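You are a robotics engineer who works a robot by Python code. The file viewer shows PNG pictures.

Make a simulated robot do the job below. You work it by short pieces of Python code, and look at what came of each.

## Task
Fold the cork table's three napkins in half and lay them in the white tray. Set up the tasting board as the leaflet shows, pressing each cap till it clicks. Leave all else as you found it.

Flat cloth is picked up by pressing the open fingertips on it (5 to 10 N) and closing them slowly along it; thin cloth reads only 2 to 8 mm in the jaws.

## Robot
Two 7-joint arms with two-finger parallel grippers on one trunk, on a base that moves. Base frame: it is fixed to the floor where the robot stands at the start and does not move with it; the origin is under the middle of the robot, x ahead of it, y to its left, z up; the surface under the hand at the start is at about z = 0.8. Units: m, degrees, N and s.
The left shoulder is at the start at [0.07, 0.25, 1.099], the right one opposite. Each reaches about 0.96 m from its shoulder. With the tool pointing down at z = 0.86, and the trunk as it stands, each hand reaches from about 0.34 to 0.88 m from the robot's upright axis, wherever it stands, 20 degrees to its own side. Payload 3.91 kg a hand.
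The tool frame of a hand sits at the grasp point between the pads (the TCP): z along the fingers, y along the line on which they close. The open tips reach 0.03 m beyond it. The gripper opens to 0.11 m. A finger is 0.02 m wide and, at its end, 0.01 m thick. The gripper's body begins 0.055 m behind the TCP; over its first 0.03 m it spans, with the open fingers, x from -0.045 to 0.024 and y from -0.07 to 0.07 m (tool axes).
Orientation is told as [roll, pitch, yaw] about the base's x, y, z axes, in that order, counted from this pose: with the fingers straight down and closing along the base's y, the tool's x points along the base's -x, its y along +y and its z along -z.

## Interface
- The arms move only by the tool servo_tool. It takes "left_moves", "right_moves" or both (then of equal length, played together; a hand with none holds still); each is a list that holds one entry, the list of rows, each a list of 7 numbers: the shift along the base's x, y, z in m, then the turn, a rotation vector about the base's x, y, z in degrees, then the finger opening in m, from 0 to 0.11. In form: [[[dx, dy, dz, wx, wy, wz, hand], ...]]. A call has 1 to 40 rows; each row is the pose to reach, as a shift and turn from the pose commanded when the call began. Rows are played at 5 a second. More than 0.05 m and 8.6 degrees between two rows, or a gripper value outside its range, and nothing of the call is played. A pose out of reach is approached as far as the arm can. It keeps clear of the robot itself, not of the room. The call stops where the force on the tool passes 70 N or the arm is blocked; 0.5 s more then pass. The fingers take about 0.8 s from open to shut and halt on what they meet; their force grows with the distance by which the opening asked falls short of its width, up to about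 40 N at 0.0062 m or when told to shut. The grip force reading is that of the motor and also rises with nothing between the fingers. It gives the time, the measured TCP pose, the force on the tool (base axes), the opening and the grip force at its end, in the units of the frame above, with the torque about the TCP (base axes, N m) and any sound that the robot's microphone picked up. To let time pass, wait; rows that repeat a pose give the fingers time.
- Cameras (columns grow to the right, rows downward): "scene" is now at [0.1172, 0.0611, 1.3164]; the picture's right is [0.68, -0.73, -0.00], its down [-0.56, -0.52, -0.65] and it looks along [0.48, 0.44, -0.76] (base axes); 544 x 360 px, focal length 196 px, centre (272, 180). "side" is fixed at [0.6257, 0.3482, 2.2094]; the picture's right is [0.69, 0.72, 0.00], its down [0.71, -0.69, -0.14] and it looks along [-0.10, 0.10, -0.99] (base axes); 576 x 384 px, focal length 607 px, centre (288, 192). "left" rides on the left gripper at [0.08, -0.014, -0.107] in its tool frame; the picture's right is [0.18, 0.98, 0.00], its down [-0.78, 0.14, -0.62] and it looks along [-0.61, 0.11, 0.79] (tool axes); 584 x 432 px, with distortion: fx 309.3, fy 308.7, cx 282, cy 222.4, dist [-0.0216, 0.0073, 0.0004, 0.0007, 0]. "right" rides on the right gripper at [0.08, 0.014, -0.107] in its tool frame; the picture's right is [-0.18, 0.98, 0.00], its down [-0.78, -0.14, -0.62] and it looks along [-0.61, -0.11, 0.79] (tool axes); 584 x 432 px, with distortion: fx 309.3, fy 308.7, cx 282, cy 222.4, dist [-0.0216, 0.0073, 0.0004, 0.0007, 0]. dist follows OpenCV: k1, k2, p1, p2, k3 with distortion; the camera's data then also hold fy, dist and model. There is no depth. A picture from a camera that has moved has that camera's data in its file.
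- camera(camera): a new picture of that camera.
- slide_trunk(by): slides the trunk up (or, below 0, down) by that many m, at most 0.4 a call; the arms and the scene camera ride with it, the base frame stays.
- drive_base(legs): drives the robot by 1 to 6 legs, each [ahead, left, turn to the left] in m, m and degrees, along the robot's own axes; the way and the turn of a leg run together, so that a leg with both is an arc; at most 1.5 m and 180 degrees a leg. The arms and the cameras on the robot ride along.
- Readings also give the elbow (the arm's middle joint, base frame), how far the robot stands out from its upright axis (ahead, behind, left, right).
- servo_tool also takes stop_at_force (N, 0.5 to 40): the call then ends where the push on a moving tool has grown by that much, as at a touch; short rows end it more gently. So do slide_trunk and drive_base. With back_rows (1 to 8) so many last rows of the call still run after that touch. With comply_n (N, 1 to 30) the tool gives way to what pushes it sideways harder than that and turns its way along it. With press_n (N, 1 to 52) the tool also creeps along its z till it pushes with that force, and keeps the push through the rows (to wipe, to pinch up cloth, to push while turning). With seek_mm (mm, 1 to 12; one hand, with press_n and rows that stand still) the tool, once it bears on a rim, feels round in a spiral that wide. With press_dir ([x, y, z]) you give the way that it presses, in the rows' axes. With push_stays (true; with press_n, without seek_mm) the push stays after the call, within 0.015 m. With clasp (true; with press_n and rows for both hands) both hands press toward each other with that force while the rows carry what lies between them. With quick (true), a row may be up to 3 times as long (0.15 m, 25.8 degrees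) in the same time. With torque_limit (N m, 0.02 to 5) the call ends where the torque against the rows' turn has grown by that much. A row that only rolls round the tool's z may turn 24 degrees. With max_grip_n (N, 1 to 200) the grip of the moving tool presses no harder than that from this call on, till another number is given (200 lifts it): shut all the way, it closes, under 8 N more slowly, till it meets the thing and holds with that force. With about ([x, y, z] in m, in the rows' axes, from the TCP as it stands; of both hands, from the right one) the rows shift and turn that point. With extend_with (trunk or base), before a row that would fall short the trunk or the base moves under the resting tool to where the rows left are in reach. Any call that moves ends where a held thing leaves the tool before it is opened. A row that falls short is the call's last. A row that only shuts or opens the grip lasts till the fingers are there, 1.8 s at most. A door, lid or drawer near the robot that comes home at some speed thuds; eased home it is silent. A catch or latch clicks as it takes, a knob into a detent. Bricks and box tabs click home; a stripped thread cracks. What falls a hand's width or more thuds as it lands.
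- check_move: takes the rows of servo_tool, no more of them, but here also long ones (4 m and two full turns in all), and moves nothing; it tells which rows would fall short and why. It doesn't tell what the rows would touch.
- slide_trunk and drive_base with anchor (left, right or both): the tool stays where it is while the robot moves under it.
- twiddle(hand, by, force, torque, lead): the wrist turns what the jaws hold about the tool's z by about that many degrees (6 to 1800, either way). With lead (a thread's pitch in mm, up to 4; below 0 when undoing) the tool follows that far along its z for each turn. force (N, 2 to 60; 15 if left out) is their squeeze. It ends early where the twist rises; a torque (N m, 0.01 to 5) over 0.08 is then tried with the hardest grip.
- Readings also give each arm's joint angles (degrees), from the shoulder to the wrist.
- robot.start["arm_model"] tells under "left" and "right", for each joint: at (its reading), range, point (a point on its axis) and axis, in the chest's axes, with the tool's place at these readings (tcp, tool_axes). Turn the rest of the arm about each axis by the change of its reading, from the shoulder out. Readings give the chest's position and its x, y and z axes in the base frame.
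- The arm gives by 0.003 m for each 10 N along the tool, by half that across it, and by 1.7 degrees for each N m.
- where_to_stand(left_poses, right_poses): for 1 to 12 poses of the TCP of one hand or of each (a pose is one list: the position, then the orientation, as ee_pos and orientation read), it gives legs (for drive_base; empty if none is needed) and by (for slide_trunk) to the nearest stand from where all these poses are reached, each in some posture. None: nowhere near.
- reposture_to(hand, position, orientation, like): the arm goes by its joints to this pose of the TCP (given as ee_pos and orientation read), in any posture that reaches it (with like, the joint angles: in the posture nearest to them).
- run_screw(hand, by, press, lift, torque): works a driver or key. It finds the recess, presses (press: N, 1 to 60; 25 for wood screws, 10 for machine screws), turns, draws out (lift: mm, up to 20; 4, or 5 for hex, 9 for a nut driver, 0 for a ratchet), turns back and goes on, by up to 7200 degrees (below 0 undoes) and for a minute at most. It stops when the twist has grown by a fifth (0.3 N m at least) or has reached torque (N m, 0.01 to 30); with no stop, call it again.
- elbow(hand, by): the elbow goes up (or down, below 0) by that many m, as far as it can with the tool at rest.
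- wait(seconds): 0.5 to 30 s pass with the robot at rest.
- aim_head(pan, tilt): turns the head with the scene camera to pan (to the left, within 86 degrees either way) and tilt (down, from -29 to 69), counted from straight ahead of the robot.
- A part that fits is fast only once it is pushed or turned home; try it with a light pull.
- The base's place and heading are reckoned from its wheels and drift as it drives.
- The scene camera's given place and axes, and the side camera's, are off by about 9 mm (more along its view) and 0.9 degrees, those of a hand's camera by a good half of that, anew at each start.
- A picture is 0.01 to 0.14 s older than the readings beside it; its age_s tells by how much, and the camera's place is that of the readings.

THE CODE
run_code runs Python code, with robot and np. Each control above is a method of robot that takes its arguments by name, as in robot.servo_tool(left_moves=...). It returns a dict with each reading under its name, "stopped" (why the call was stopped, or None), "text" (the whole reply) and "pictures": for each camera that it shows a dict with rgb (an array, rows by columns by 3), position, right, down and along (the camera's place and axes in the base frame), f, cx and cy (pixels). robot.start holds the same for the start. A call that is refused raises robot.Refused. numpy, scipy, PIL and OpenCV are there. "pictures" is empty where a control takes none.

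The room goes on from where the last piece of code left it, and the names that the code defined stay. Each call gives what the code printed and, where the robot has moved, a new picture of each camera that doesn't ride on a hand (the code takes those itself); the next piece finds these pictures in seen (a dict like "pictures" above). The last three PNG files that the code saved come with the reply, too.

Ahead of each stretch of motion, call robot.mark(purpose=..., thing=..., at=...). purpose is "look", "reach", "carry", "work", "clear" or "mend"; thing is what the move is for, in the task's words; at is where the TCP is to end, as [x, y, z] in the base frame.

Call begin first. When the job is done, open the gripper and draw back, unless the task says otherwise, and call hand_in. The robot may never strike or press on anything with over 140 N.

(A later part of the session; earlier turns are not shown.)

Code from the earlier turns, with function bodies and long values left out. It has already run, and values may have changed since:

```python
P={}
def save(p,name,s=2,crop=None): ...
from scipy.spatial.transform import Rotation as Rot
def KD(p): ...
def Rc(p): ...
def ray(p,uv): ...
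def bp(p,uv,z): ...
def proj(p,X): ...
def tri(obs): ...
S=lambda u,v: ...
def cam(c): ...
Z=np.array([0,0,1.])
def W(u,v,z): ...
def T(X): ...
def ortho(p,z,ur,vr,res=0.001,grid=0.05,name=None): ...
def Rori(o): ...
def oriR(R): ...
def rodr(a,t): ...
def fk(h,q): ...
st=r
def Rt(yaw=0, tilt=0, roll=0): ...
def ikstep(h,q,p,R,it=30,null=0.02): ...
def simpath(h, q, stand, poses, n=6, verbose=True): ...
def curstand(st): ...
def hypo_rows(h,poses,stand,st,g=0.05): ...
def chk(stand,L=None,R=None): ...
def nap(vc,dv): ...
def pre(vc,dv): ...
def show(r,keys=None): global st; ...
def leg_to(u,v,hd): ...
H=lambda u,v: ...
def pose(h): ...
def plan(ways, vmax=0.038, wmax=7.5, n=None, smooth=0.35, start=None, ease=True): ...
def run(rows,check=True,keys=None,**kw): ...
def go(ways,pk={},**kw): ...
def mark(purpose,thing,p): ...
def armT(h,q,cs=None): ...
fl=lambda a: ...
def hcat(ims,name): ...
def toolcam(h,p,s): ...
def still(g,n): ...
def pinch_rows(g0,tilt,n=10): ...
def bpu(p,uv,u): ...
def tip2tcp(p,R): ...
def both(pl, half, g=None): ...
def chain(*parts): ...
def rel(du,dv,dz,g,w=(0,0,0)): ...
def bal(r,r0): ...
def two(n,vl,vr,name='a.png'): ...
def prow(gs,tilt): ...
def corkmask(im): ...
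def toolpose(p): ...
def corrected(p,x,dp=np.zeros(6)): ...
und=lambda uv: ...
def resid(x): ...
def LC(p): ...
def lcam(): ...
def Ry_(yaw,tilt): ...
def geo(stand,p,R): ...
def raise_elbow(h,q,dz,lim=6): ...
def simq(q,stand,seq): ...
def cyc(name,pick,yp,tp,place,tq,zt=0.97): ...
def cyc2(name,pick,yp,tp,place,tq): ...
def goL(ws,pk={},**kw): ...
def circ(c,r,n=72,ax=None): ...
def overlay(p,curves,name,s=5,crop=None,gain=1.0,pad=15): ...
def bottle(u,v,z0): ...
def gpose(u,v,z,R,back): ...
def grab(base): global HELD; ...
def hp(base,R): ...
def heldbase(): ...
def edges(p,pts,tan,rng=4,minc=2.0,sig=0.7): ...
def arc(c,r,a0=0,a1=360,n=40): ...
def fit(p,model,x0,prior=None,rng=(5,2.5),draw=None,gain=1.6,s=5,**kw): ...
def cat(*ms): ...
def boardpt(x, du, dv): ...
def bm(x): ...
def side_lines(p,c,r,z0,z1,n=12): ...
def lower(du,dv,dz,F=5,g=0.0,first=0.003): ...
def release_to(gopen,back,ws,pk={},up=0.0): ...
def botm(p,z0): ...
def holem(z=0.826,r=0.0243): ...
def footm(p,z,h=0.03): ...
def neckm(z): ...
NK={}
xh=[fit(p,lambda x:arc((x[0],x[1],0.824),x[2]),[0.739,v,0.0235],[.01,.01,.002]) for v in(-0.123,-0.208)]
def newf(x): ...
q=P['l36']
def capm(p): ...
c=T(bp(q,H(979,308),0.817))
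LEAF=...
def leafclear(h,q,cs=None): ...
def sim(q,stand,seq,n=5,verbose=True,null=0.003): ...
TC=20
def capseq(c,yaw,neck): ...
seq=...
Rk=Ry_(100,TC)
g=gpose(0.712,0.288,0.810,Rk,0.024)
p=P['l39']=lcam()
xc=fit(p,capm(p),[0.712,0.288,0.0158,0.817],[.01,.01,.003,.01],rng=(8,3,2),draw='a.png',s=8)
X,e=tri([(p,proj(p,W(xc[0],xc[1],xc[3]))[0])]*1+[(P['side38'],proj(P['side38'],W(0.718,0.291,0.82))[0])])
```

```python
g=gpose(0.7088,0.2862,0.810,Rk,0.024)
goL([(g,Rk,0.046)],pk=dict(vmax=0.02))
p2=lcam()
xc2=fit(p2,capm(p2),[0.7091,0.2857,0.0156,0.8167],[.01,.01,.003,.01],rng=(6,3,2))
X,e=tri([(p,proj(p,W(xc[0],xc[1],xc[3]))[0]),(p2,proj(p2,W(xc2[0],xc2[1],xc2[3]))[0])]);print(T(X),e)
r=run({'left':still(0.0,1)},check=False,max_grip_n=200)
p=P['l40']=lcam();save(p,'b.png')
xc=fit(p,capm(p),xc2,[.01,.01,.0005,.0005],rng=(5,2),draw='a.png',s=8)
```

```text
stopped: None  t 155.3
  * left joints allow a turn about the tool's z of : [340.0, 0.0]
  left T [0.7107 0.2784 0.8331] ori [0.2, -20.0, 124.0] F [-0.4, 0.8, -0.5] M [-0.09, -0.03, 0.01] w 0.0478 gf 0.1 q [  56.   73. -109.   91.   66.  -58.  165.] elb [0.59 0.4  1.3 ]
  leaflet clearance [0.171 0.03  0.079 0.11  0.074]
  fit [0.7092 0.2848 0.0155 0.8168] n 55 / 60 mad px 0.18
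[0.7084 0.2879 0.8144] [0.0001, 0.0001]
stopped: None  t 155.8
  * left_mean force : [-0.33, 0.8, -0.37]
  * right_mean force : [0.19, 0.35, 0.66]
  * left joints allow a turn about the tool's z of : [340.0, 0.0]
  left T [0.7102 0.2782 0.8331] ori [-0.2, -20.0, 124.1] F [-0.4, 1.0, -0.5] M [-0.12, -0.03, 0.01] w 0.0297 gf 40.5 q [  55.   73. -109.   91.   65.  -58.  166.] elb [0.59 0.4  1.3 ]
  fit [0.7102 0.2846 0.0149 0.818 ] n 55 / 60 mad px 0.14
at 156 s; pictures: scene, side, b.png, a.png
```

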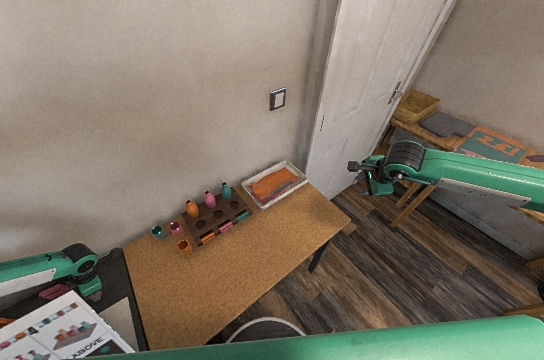

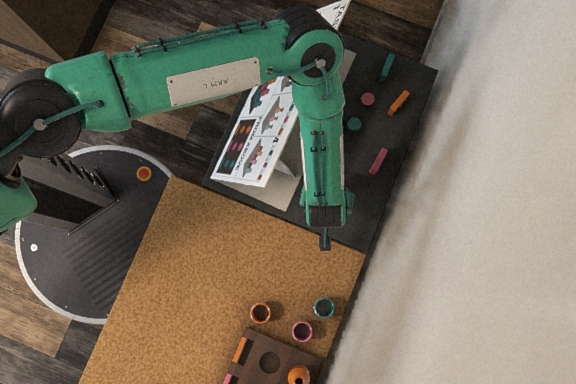

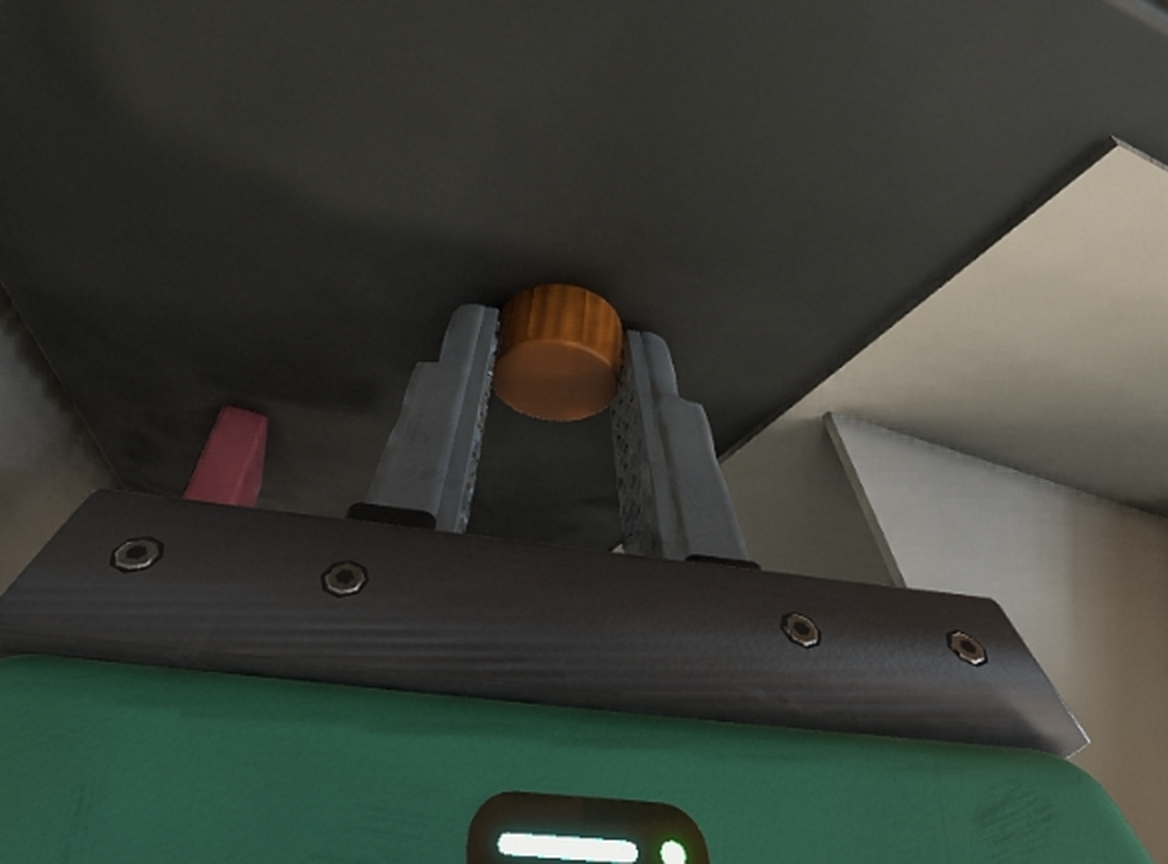

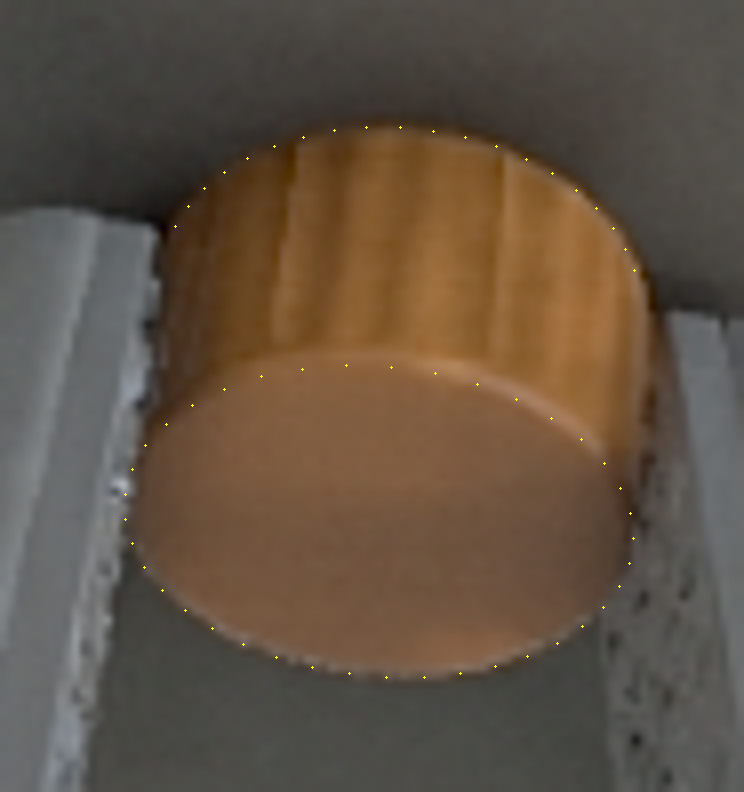

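```python
def capm(p,zf):
    def m(x):
        o=T(p['position']);a=np.degrees(np.arctan2(o[1]-x[1],o[0]-x[0]))
        return cat(arc((x[0],x[1],zf+0.017),x[2],a+115,a+245,20),arc((x[0],x[1],zf),x[2],a-65,a+65,20))
    return m
xc=fit(p,capm(p,0.7976),[0.7094,0.2875,0.0158],[.01,.01,.0005],rng=(5,2))
grab((xc[0],xc[1],0.7976))
R0q=Ry_(0,TC);nk=NK['orange']
mark('carry','orange cap',hp((nk[0],nk[1],0.90),R0q))
goL([(hp((0.72,0.268,0.865),Rk),Rk),(hp((0.735,0.09,0.935),Ry_(60,TC)),Ry_(60,TC)),(hp((0.795,-0.10,0.955),Ry_(5,TC)),Ry_(5,TC)),(hp((nk[0],nk[1],0.93),R0q),R0q)],pk=dict(vmax=0.034))
p=P['l41']=lcam();save(p,'b.png')
b,ax=heldbase();print(b,ax)
overlay(p,[circ(b,0.016),circ((nk[0],nk[1],0.9152),0.012),circ((nk[0],nk[1],0.9152),0.009),circ((nk[0],nk[1],0.874),0.023)],'a.png',7,gain=1.4);
```

```text
fit [0.7091 0.2881 0.0161] n 40 / 40 mad px 0.18
held at (array([ 0.0027, -0.0005,  0.0368]), array([-0.342 , -0.0033, -0.9397]))
stopped: None  t 160.4
  * left joints allow a turn about the tool's z of : [280.0, -150.0]
  left T [ 0.7992 -0.1227  0.9648] ori [-0.2, -20.2, 24.0] F [0.7, -0.6, 1.3] M [0.04, 0.15, 0.04] w 0.0295 gf 39.6 q [  75.   44. -106.   92.   54.  -65.   95.] elb [0.68 0.21 1.31]
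  leaflet clearance [0.184 0.179 0.307 0.3   0.036]
[ 0.8093 -0.1233  0.9293] [-0.0035 -0.      1.    ]
at 160 s; pictures: scene, side, b.png, a.png
```

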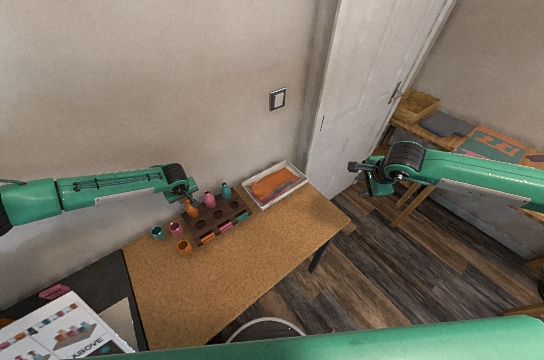

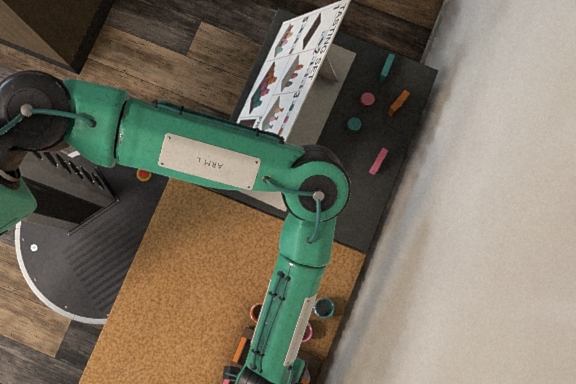

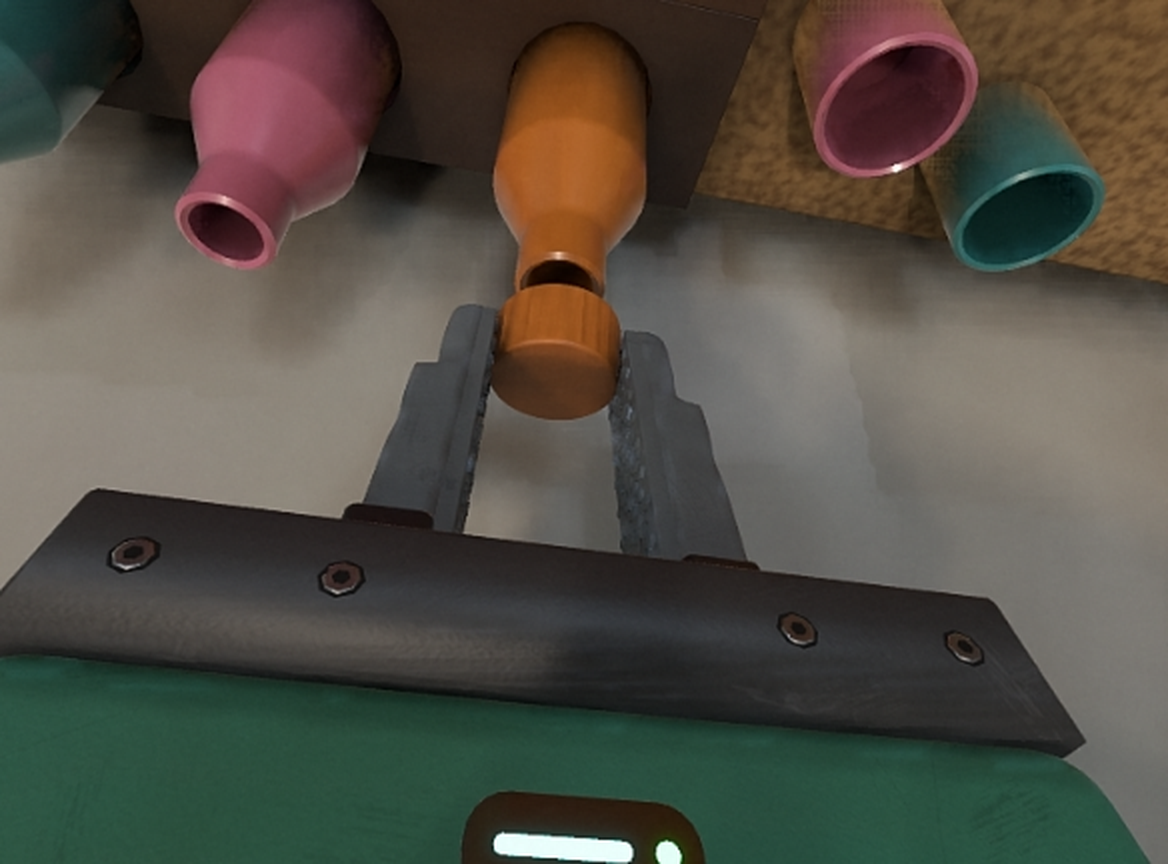

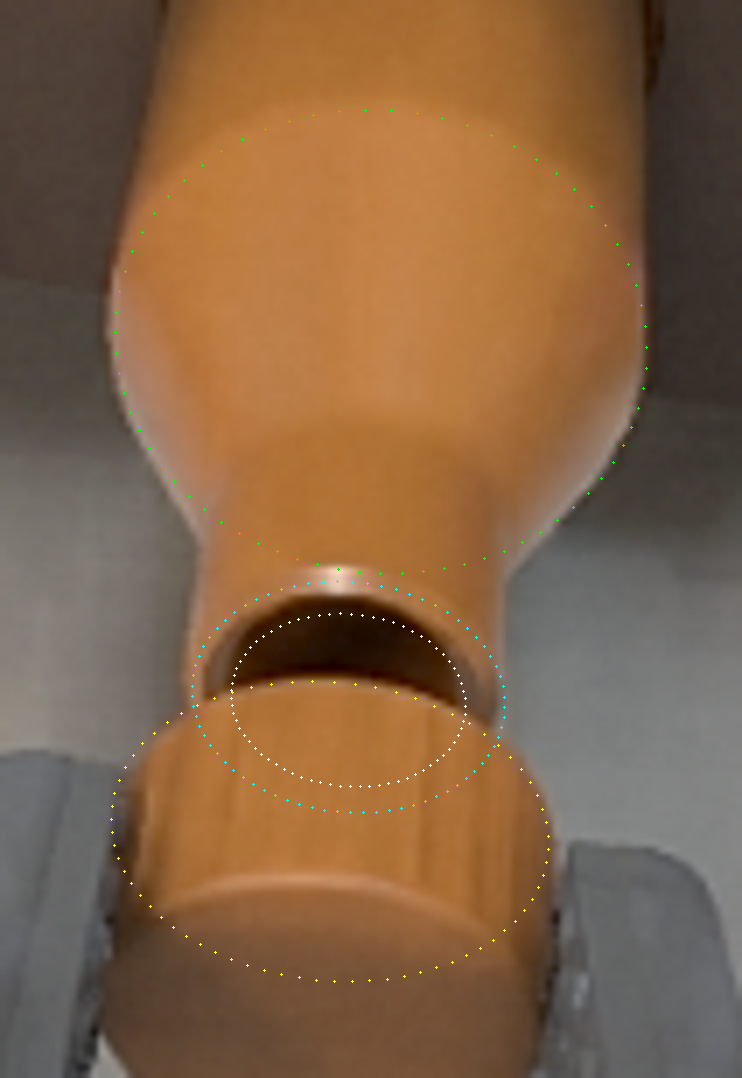

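```python
for z in [0.912,0.9135,0.9152]:
    print(z)
    for q,c,a0,a1 in [(P['l38'],(0.809,-0.123),0,360),(p,(0.8075,-0.1235),110,250),(p,(0.8075,-0.2085),0,360)]:
        o=T(q['position']);k=(o[2]-z)/(o[2]-0.9152);c=o[:2]+(np.array(c)-o[:2])*k
        if a1==360: fit(q,lambda x:arc((x[0],x[1],z),x[2],-70,70),[c[0],c[1],0.012],[.01,.01,.0003],rng=(3,2))
        else: fit(q,lambda x:cat(side_lines(q,x[:2],x[2],z-0.014,z-0.002),arc((x[0],x[1],z),x[3],a0+15,a1-15)),[c[0],c[1],0.012,0.0098],[.01,.01,.0003,.0003],rng=(3,2),draw='a.png',s=12)
xc=fit(p,capm(p,b[2]),[b[0],b[1],0.016],[.01,.01,.0003],rng=(3,2),draw='b.png',s=10)
save(p,'c.png',12,(80,80,150,145))
```

```text
0.912
  fit [ 0.8138 -0.1215  0.008 ] n 29 / 40 mad px 0.10
  fit [ 0.8108 -0.1236  0.0121  0.0094] n 64 / 64 mad px 0.08
  fit [ 0.8089 -0.2093  0.0119] n 32 / 40 mad px 0.14
0.9135
  fit [ 0.8116 -0.1223  0.0082] n 29 / 40 mad px 0.10
  fit [ 0.8093 -0.1237  0.012   0.0093] n 64 / 64 mad px 0.07
  fit [ 0.8083 -0.2092  0.0121] n 13 / 40 mad px 0.27
0.9152
  fit [ 0.8057 -0.1231  0.0118] n 25 / 40 mad px 0.23
  fit [ 0.8077 -0.1239  0.0119  0.0091] n 64 / 64 mad px 0.07
  fit [ 0.8065 -0.2086  0.0124] n 15 / 40 mad px 0.20
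  fit [ 0.8087 -0.1229  0.0157] n 40 / 40 mad px 0.26
at 160 s; pictures: a.png, b.png, c.png
```

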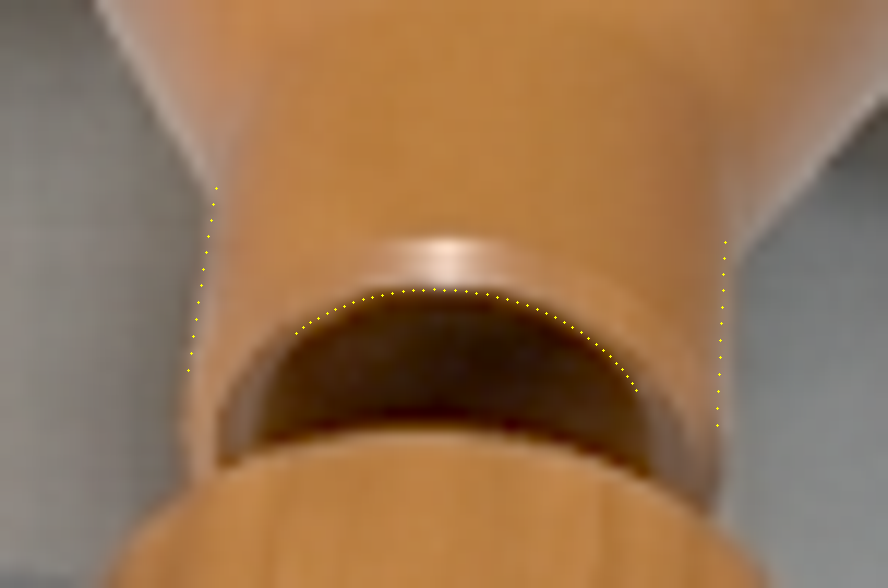

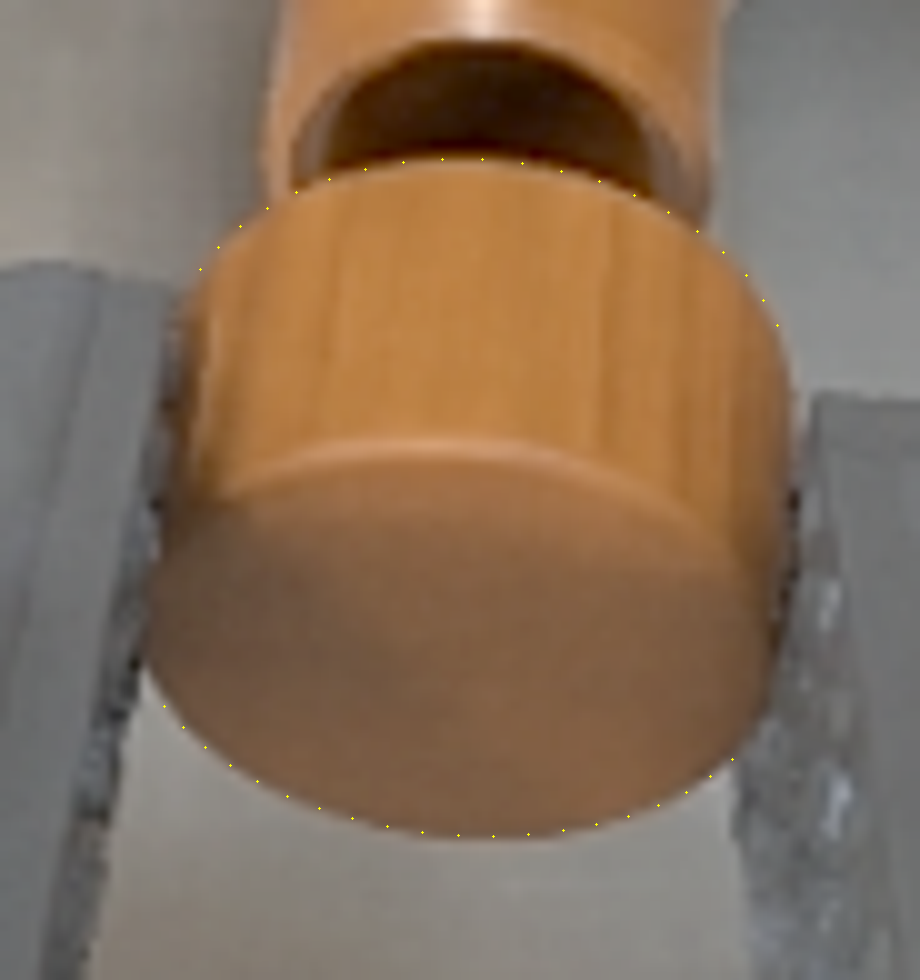

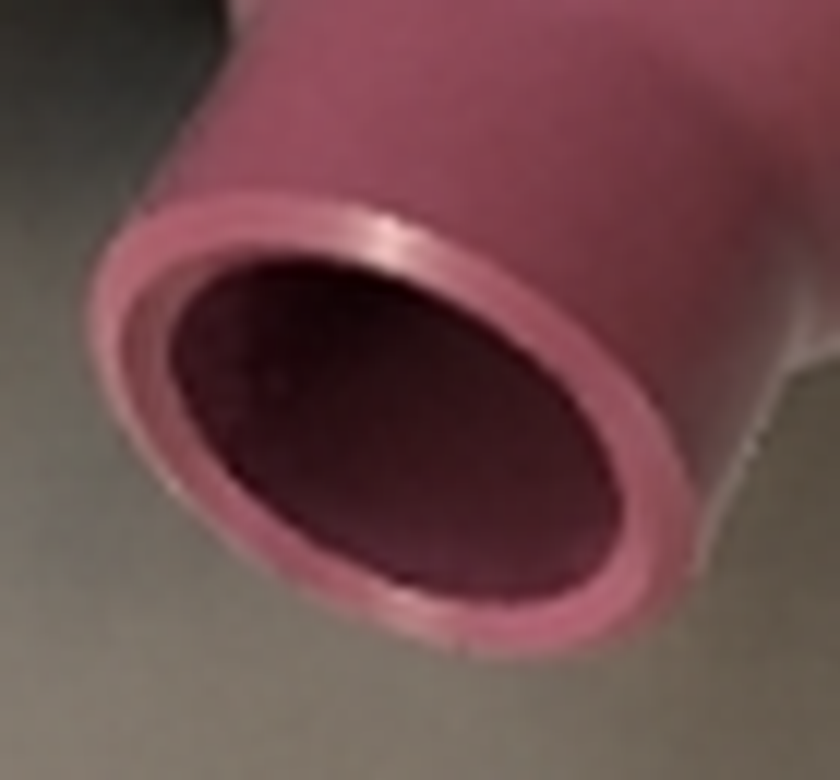

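```python
mark('work','orange cap',hp((0.8087,-0.1237,0.90),R0q))
r=lower(-0.0001,-0.0008,0.032,F=5)
p=lcam();save(p,'c.png',6,(210,70,360,230))
```

```text
stopped: stopped in row 6 (left hand): the force on the tool changed by as much as was asked; the commanded pose now lies on the row's line, as far along as the tool got  t 162.0
  * left joints allow a turn about the tool's z of : [280.0, -150.0]
  * stopped in row 6 (left hand) : the force on the tool changed by as much as was asked; the commanded pose now lies on the row's line, as far along as the tool got
  left T [ 0.8    -0.1235  0.9509] ori [-0.2, -20.2, 24.0] F [0.8, -0.4, 1.4] M [0.02, 0.12, 0.02] w 0.0295 gf 40.3 q [  74.   43. -106.   91.   54.  -63.   95.] elb [0.68 0.21 1.3 ]
  held base [ 0.8102 -0.1241  0.9154]
at 162 s; pictures: scene, side, c.png
```

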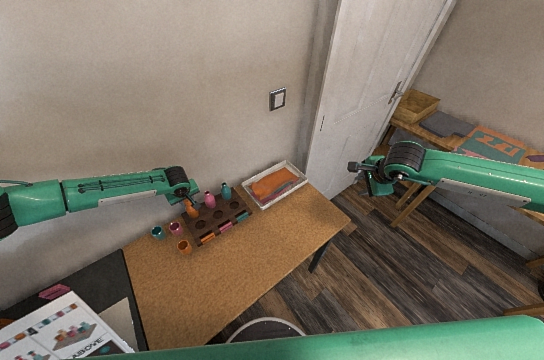

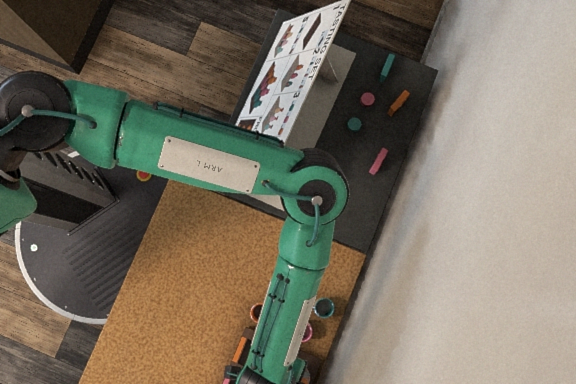

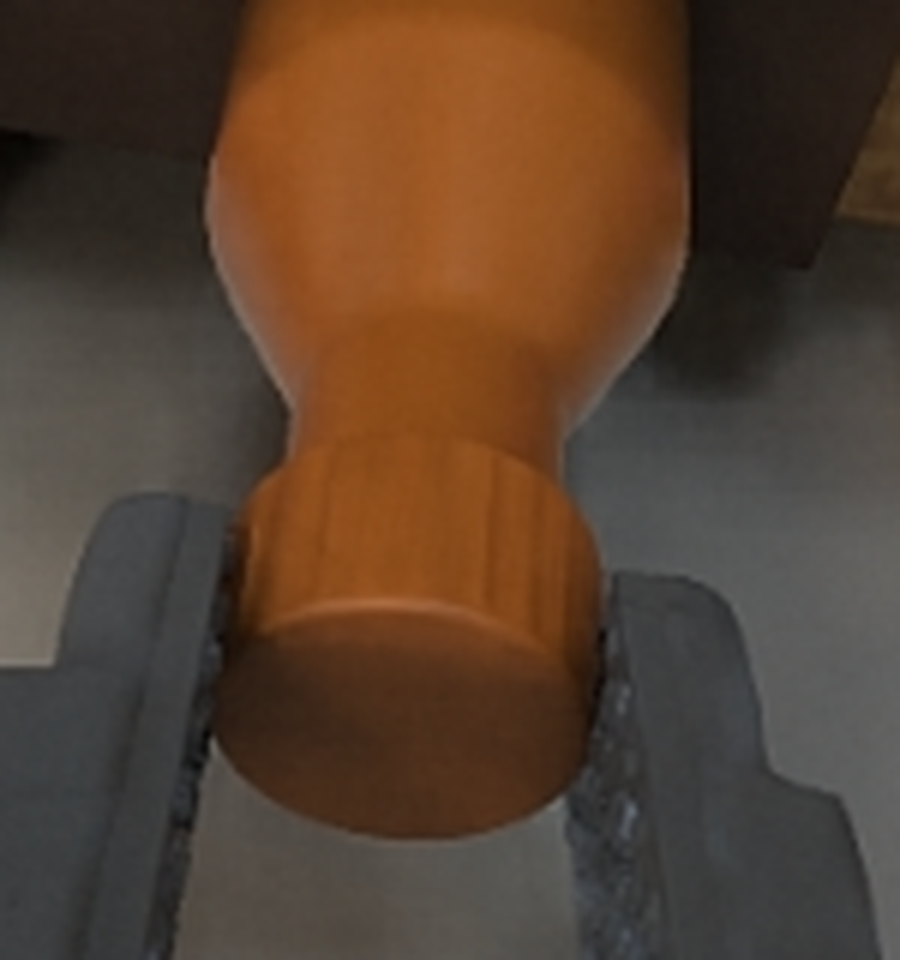

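```python
r=run({'left':[rel(-0.001,0,0.001,0),rel(-0.002,-0.0001,0.0005,0)]},check=False)
print(heldbase()[0])
r=run({'left':still(0,6)},check=False,press_n=30,seek_mm=3,press_dir=[0,0,-1])
print(r['text'][:700]);print(heldbase())
p=lcam();save(p,'c.png',6,(210,70,360,230))
```

```text
stopped: None  t 162.8
  * left joints allow a turn about the tool's z of : [280.0, -150.0]
  left T [ 0.7975 -0.1227  0.9513] ori [-0.2, -20.2, 24.0] F [0.6, -0.4, 1.4] M [0.03, 0.13, 0.03] w 0.0295 gf 39.8 q [  74.   43. -106.   92.   54.  -64.   96.] elb [0.68 0.21 1.3 ]
[ 0.8076 -0.1233  0.9158]
stopped: None  t 179.9
  * left_mean force : [1.05, -0.54, 9.16]
  * right_mean force : [0.13, 0.09, 0.66]
  * left joints allow a turn about the tool's z of : [280.0, -150.0]
  * the left tool went since the first touch : [0.0022, 0.0018, 0.0002]
  left T [ 0.8002 -0.1228  0.9512] ori [-0.3, -20.1, 23.1] F [0.2, -1.6, 10.0] M [-0.07, 0.02, 0.01] w 0.0295 gf 40.1 q [  72.   44. -102.   91.   53.  -64.   93.] elb [0.68 0.21 1.29]
t: 179.9
left_ee_pos: [0.781, 0.2133, 0.9512]
left_orientation: [-0.3, -20.1, 23.1]
left_wrist_force: [0.2, -1.6, 10.0]
left_mean force: [1.05, -0.54, 9.16]
left_moment: [-0.07, 0.02, 0.01]
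left_grip_width: 0.0295
left_grip_force: 40.1
left_joint angles: [71.5, 43.6, -102.2, 90.9, 52.8, -64.5, 92.6]
left_elbow: [0.5339, 0.4708, 1.2881]
right_ee_pos: [0.5873, -0.4016, 1.1208]
right_orientation: [23.8, 0.0, -97.2]
right_wrist_force: [0.0, 0.3, 0.5]
right_mean force: [0.13, 0.09, 0.66]
right_moment: [-0.03, 0.04, -0.02]
right_grip_width: 0.041
right_grip_force: 0.1
right_joint angles: [82.7, 71.1, -97.1, 122.9, -120.3, 65.8, -31.9]
right_elbow: [0.2362, -0.6318, 1.367]
left joints allow a turn 
(array([ 0.8103, -0.1237,  0.9157]), array([-0.0017,  0.0017,  1.    ]))
at 180 s; pictures: scene, side, c.png
```

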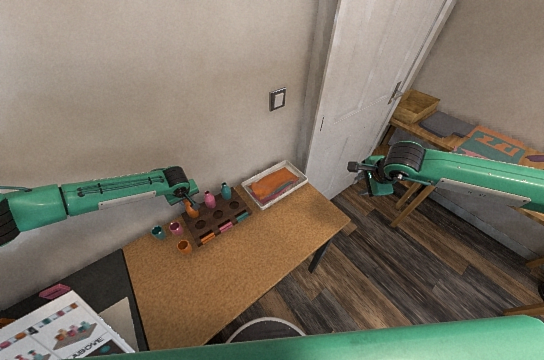

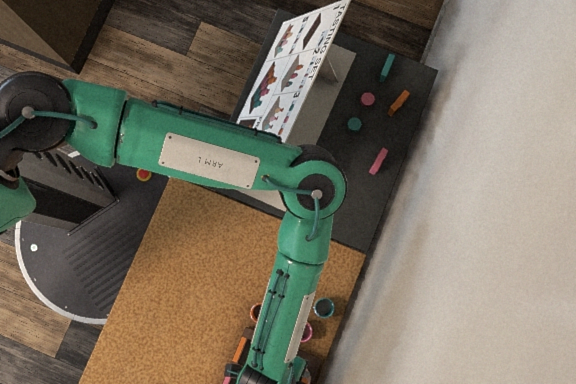

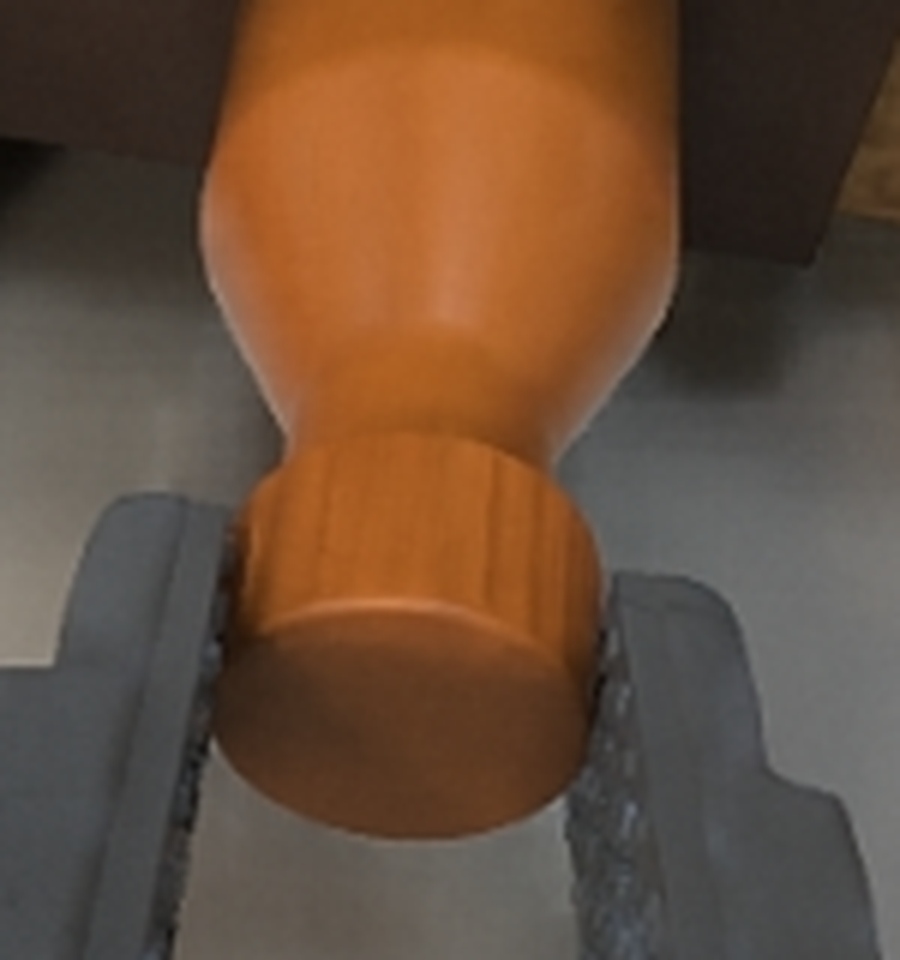

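```python
b,ax=heldbase()
def shoulder(q,zb): return lambda x:cat(side_lines(q,x[:2],x[2],zb+0.04,zb+0.059),arc((x[0],x[1],zb+0.0615),x[2],125,235,20))
def neckbase(q,zb): return lambda x:cat(side_lines(q,x[:2],x[2],zb+0.087,zb+0.092,6),arc((x[0],x[1],zb+0.0835),x[2],140,220,12))
for q in [P['l41'],p]:
    fit(q,shoulder(q,0.813),[0.8085,-0.124,0.023],[.01,.01,.0003],rng=(4,2),minc=0.8,draw='');i1=fit.im
    fit(q,neckbase(q,0.813),[0.8085,-0.124,0.012],[.01,.01,.0003],rng=(4,2),minc=0.5,draw='',s=10);i2=fit.im
    hcat([i1,i2],'a.png' if q is p else 'b.png')
xc=fit(p,capm(p,b[2]),[b[0],b[1],0.016],[.01,.01,.0003],rng=(3,2))
```

```text
fit [ 0.8077 -0.1234  0.023 ] n 41 / 44 mad px 0.16
  fit [ 0.8091 -0.1238  0.012 ] n 21 / 24 mad px 0.17
  fit [ 0.811  -0.1234  0.0233] n 39 / 44 mad px 0.15
  fit [ 0.8075 -0.1244  0.0118] n 19 / 24 mad px 0.34
  fit [ 0.8095 -0.123   0.0157] n 39 / 40 mad px 0.19
at 180 s; pictures: b.png, a.png
```

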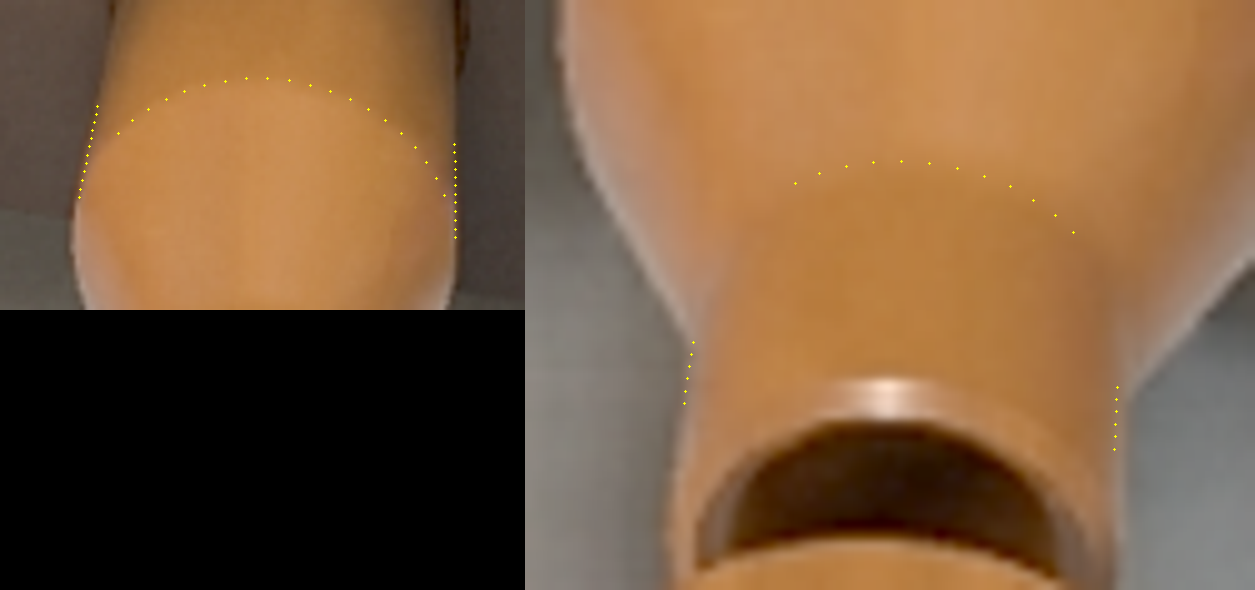

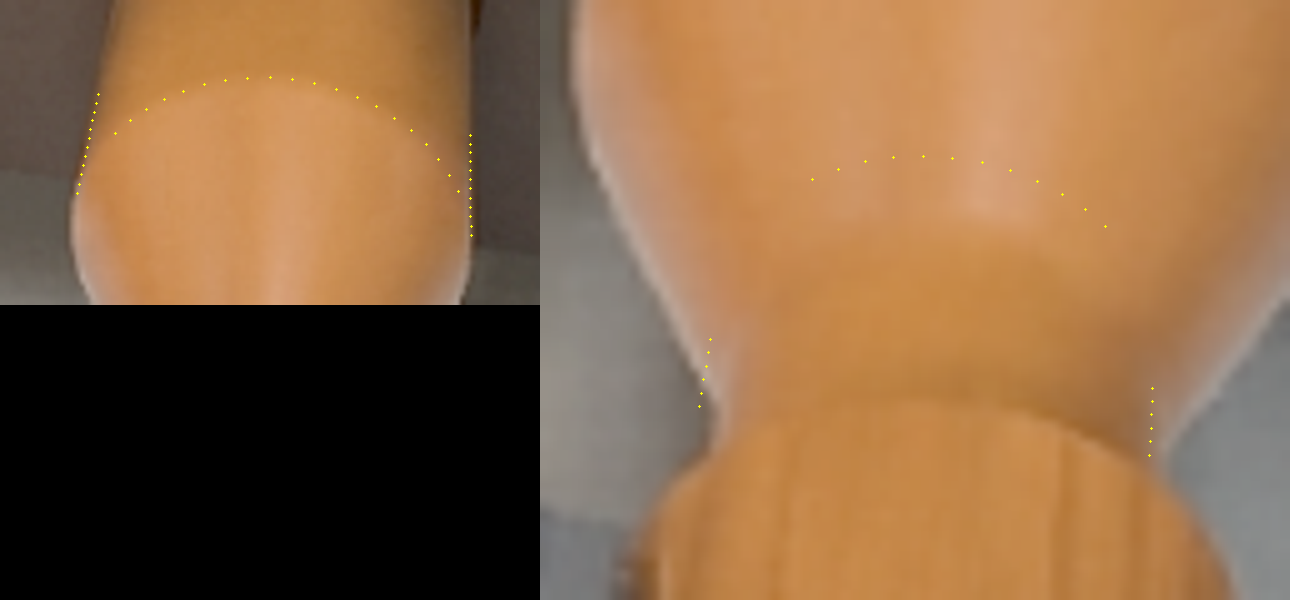

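```python
mark('mend','orange cap',hp((0.8087,-0.1237,0.90),R0q))
goL([(hp((0.8085,-0.1238,0.925),R0q),R0q)],pk=dict(n=3))
p=P['l42']=lcam();b,ax=heldbase();print(b,ax)
def mouth(q,z): return lambda x:cat(side_lines(q,x[:2],0.012,z-0.014,z-0.005,8),arc((x[0],x[1],z),0.0091,135,225,20))
xs=fit(p,shoulder(p,0.813),[0.8085,-0.124,0.023],[.01,.01,.0003],rng=(4,2),minc=0.8)
xm=fit(p,mouth(p,0.9152),xs[:2],[.01,.01],rng=(3,2),draw='a.png',s=12)
xc=fit(p,capm(p,b[2]),[b[0],b[1],0.016],[.01,.01,.0003],rng=(3,2))
save(p,'c.png',6,(210,70,360,230))
```

```text
stopped: None  t 181.0
  * left joints allow a turn about the tool's z of : [280.0, -150.0]
  left T [ 0.7989 -0.1218  0.9569] ori [0.4, -19.8, 24.8] F [0.6, -0.4, 1.3] M [0.03, 0.13, 0.03] w 0.0295 gf 39.5 q [  72.   44. -102.   92.   53.  -67.   94.] elb [0.68 0.21 1.29]
  leaflet clearance [0.168 0.166 0.308 0.301 0.037]
[ 0.8088 -0.1219  0.9214] [ 0.0036 -0.0098  0.9999]
  fit [ 0.8078 -0.1235  0.0231] n 40 / 44 mad px 0.12
  fit [ 0.8073 -0.1241] n 30 / 36 mad px 0.26
  fit [ 0.8084 -0.1214  0.0156] n 38 / 40 mad px 0.17
at 181 s; pictures: scene, side, a.png, c.png
```

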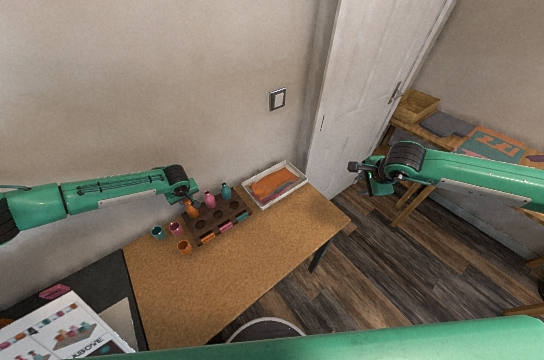

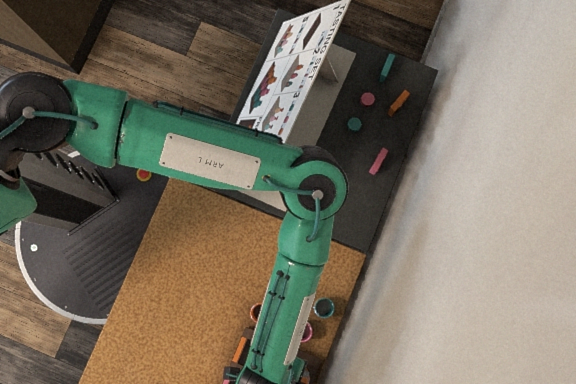

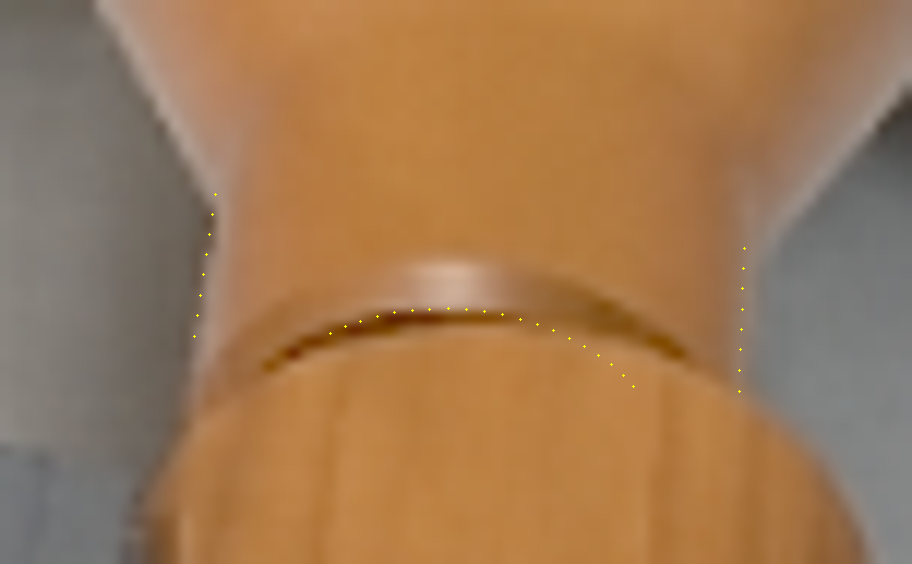

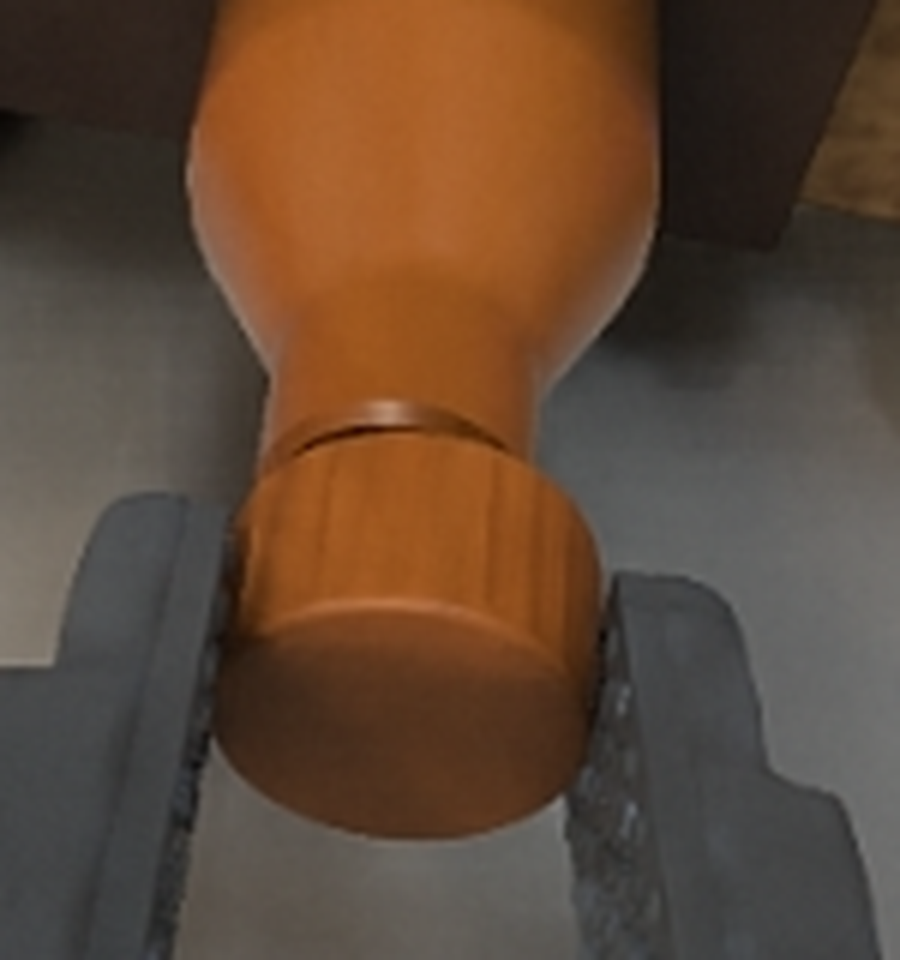

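```python
r=run({'left':[rel(-0.001,-0.0021,-0.002,0,(-0.5,0,0)),rel(-0.001,-0.0021,-0.004,0,(-0.5,0,0))]},check=False)
p=P['l43']=lcam();b,ax=heldbase();print(b,ax)
xs=fit(p,shoulder(p,0.813),[0.8078,-0.1236,0.023],[.01,.01,.0003],rng=(4,2),minc=0.8)
xc=fit(p,capm(p,b[2]),[b[0],b[1],0.016],[.01,.01,.0003],rng=(3,2))
save(p,'c.png',6,(210,70,360,230))
```

```text
stopped: None  t 181.6
  * left joints allow a turn about the tool's z of : [280.0, -150.0]
  left T [ 0.7984 -0.1242  0.9523] ori [-0.4, -19.9, 25.1] F [0.8, -0.2, 1.2] M [0.0, 0.15, 0.03] w 0.0295 gf 40.2 q [  71.   43. -102.   91.   53.  -66.   94.] elb [0.68 0.21 1.29]
[ 0.8084 -0.1248  0.9168] [0.0017 0.0033 1.    ]
  fit [ 0.8075 -0.1235  0.0231] n 40 / 44 mad px 0.14
  fit [ 0.808  -0.124   0.0158] n 39 / 40 mad px 0.18
at 182 s; pictures: scene, side, c.png
```

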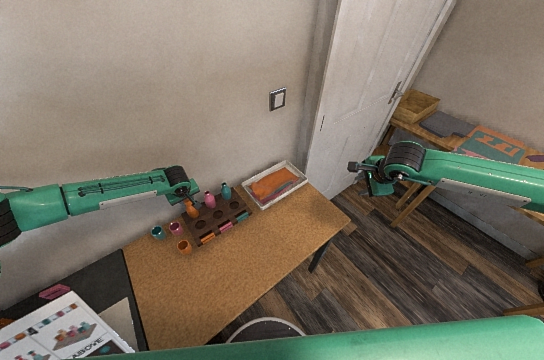

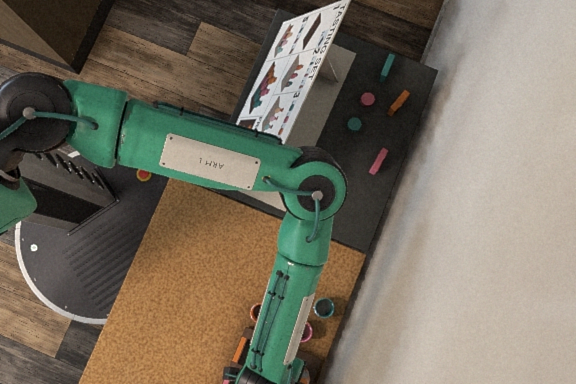

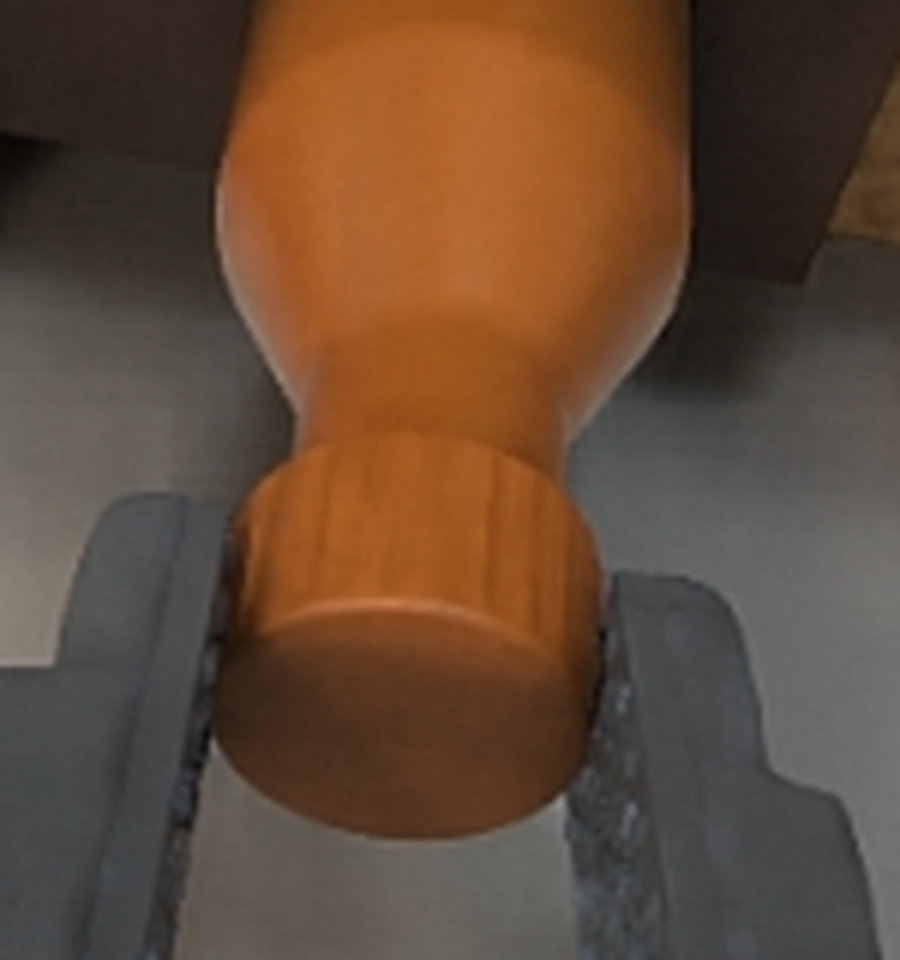

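```python
mark('work','orange cap',hp((0.8077,-0.1237,0.902),R0q))
r=run({'left':[rel(-0.0005,0.0003,0,0)]*10},check=False,press_n=28,press_dir=[0,0,-1])
print([l for l in r['text'].split('\n') if not l.startswith(('left_','right_'))]);print(heldbase())
p=lcam();save(p,'c.png',6,(210,70,360,230))
```

```text
stopped: None  t 183.8
  * left_mean force : [-0.03, 1.61, 18.47]
  * right_mean force : [0.01, 0.13, 0.79]
  * left joints allow a turn about the tool's z of : [280.0, -150.0]
  * heard : snap
  left T [ 0.7975 -0.1245  0.9359] ori [-0.3, -20.4, 25.2] F [-1.6, 2.8, 27.3] M [0.24, 0.19, 0.08] w 0.0295 gf 40.1 q [  69.   42. -101.   89.   51.  -65.   95.] elb [0.68 0.21 1.28]
['t: 183.8', "left joints allow a turn about the tool's z of: [280.0, -150.0]", 'trunk travel left (down, up): [-0.823, 0.117]', 'robot x, y, heading: [0.107, 0.0144, -8.2]', 'stands out: [0.67, 0.29, 0.58, 0.7]', 'chest position: [0.11, 0.0123, 1.3878]', 'chest axes: [[0.99, -0.1409, -0.0008], [0.1409, 0.99, 0.0012], [0.0006, -0.0013, 1.0]]', 'head pan, tilt: [-5.1, 49.0]', 'heard: snap']
(array([ 0.8078, -0.125 ,  0.9005]), array([-0.007 ,  0.0015,  1.    ]))
at 184 s; pictures: scene, side, c.png
```

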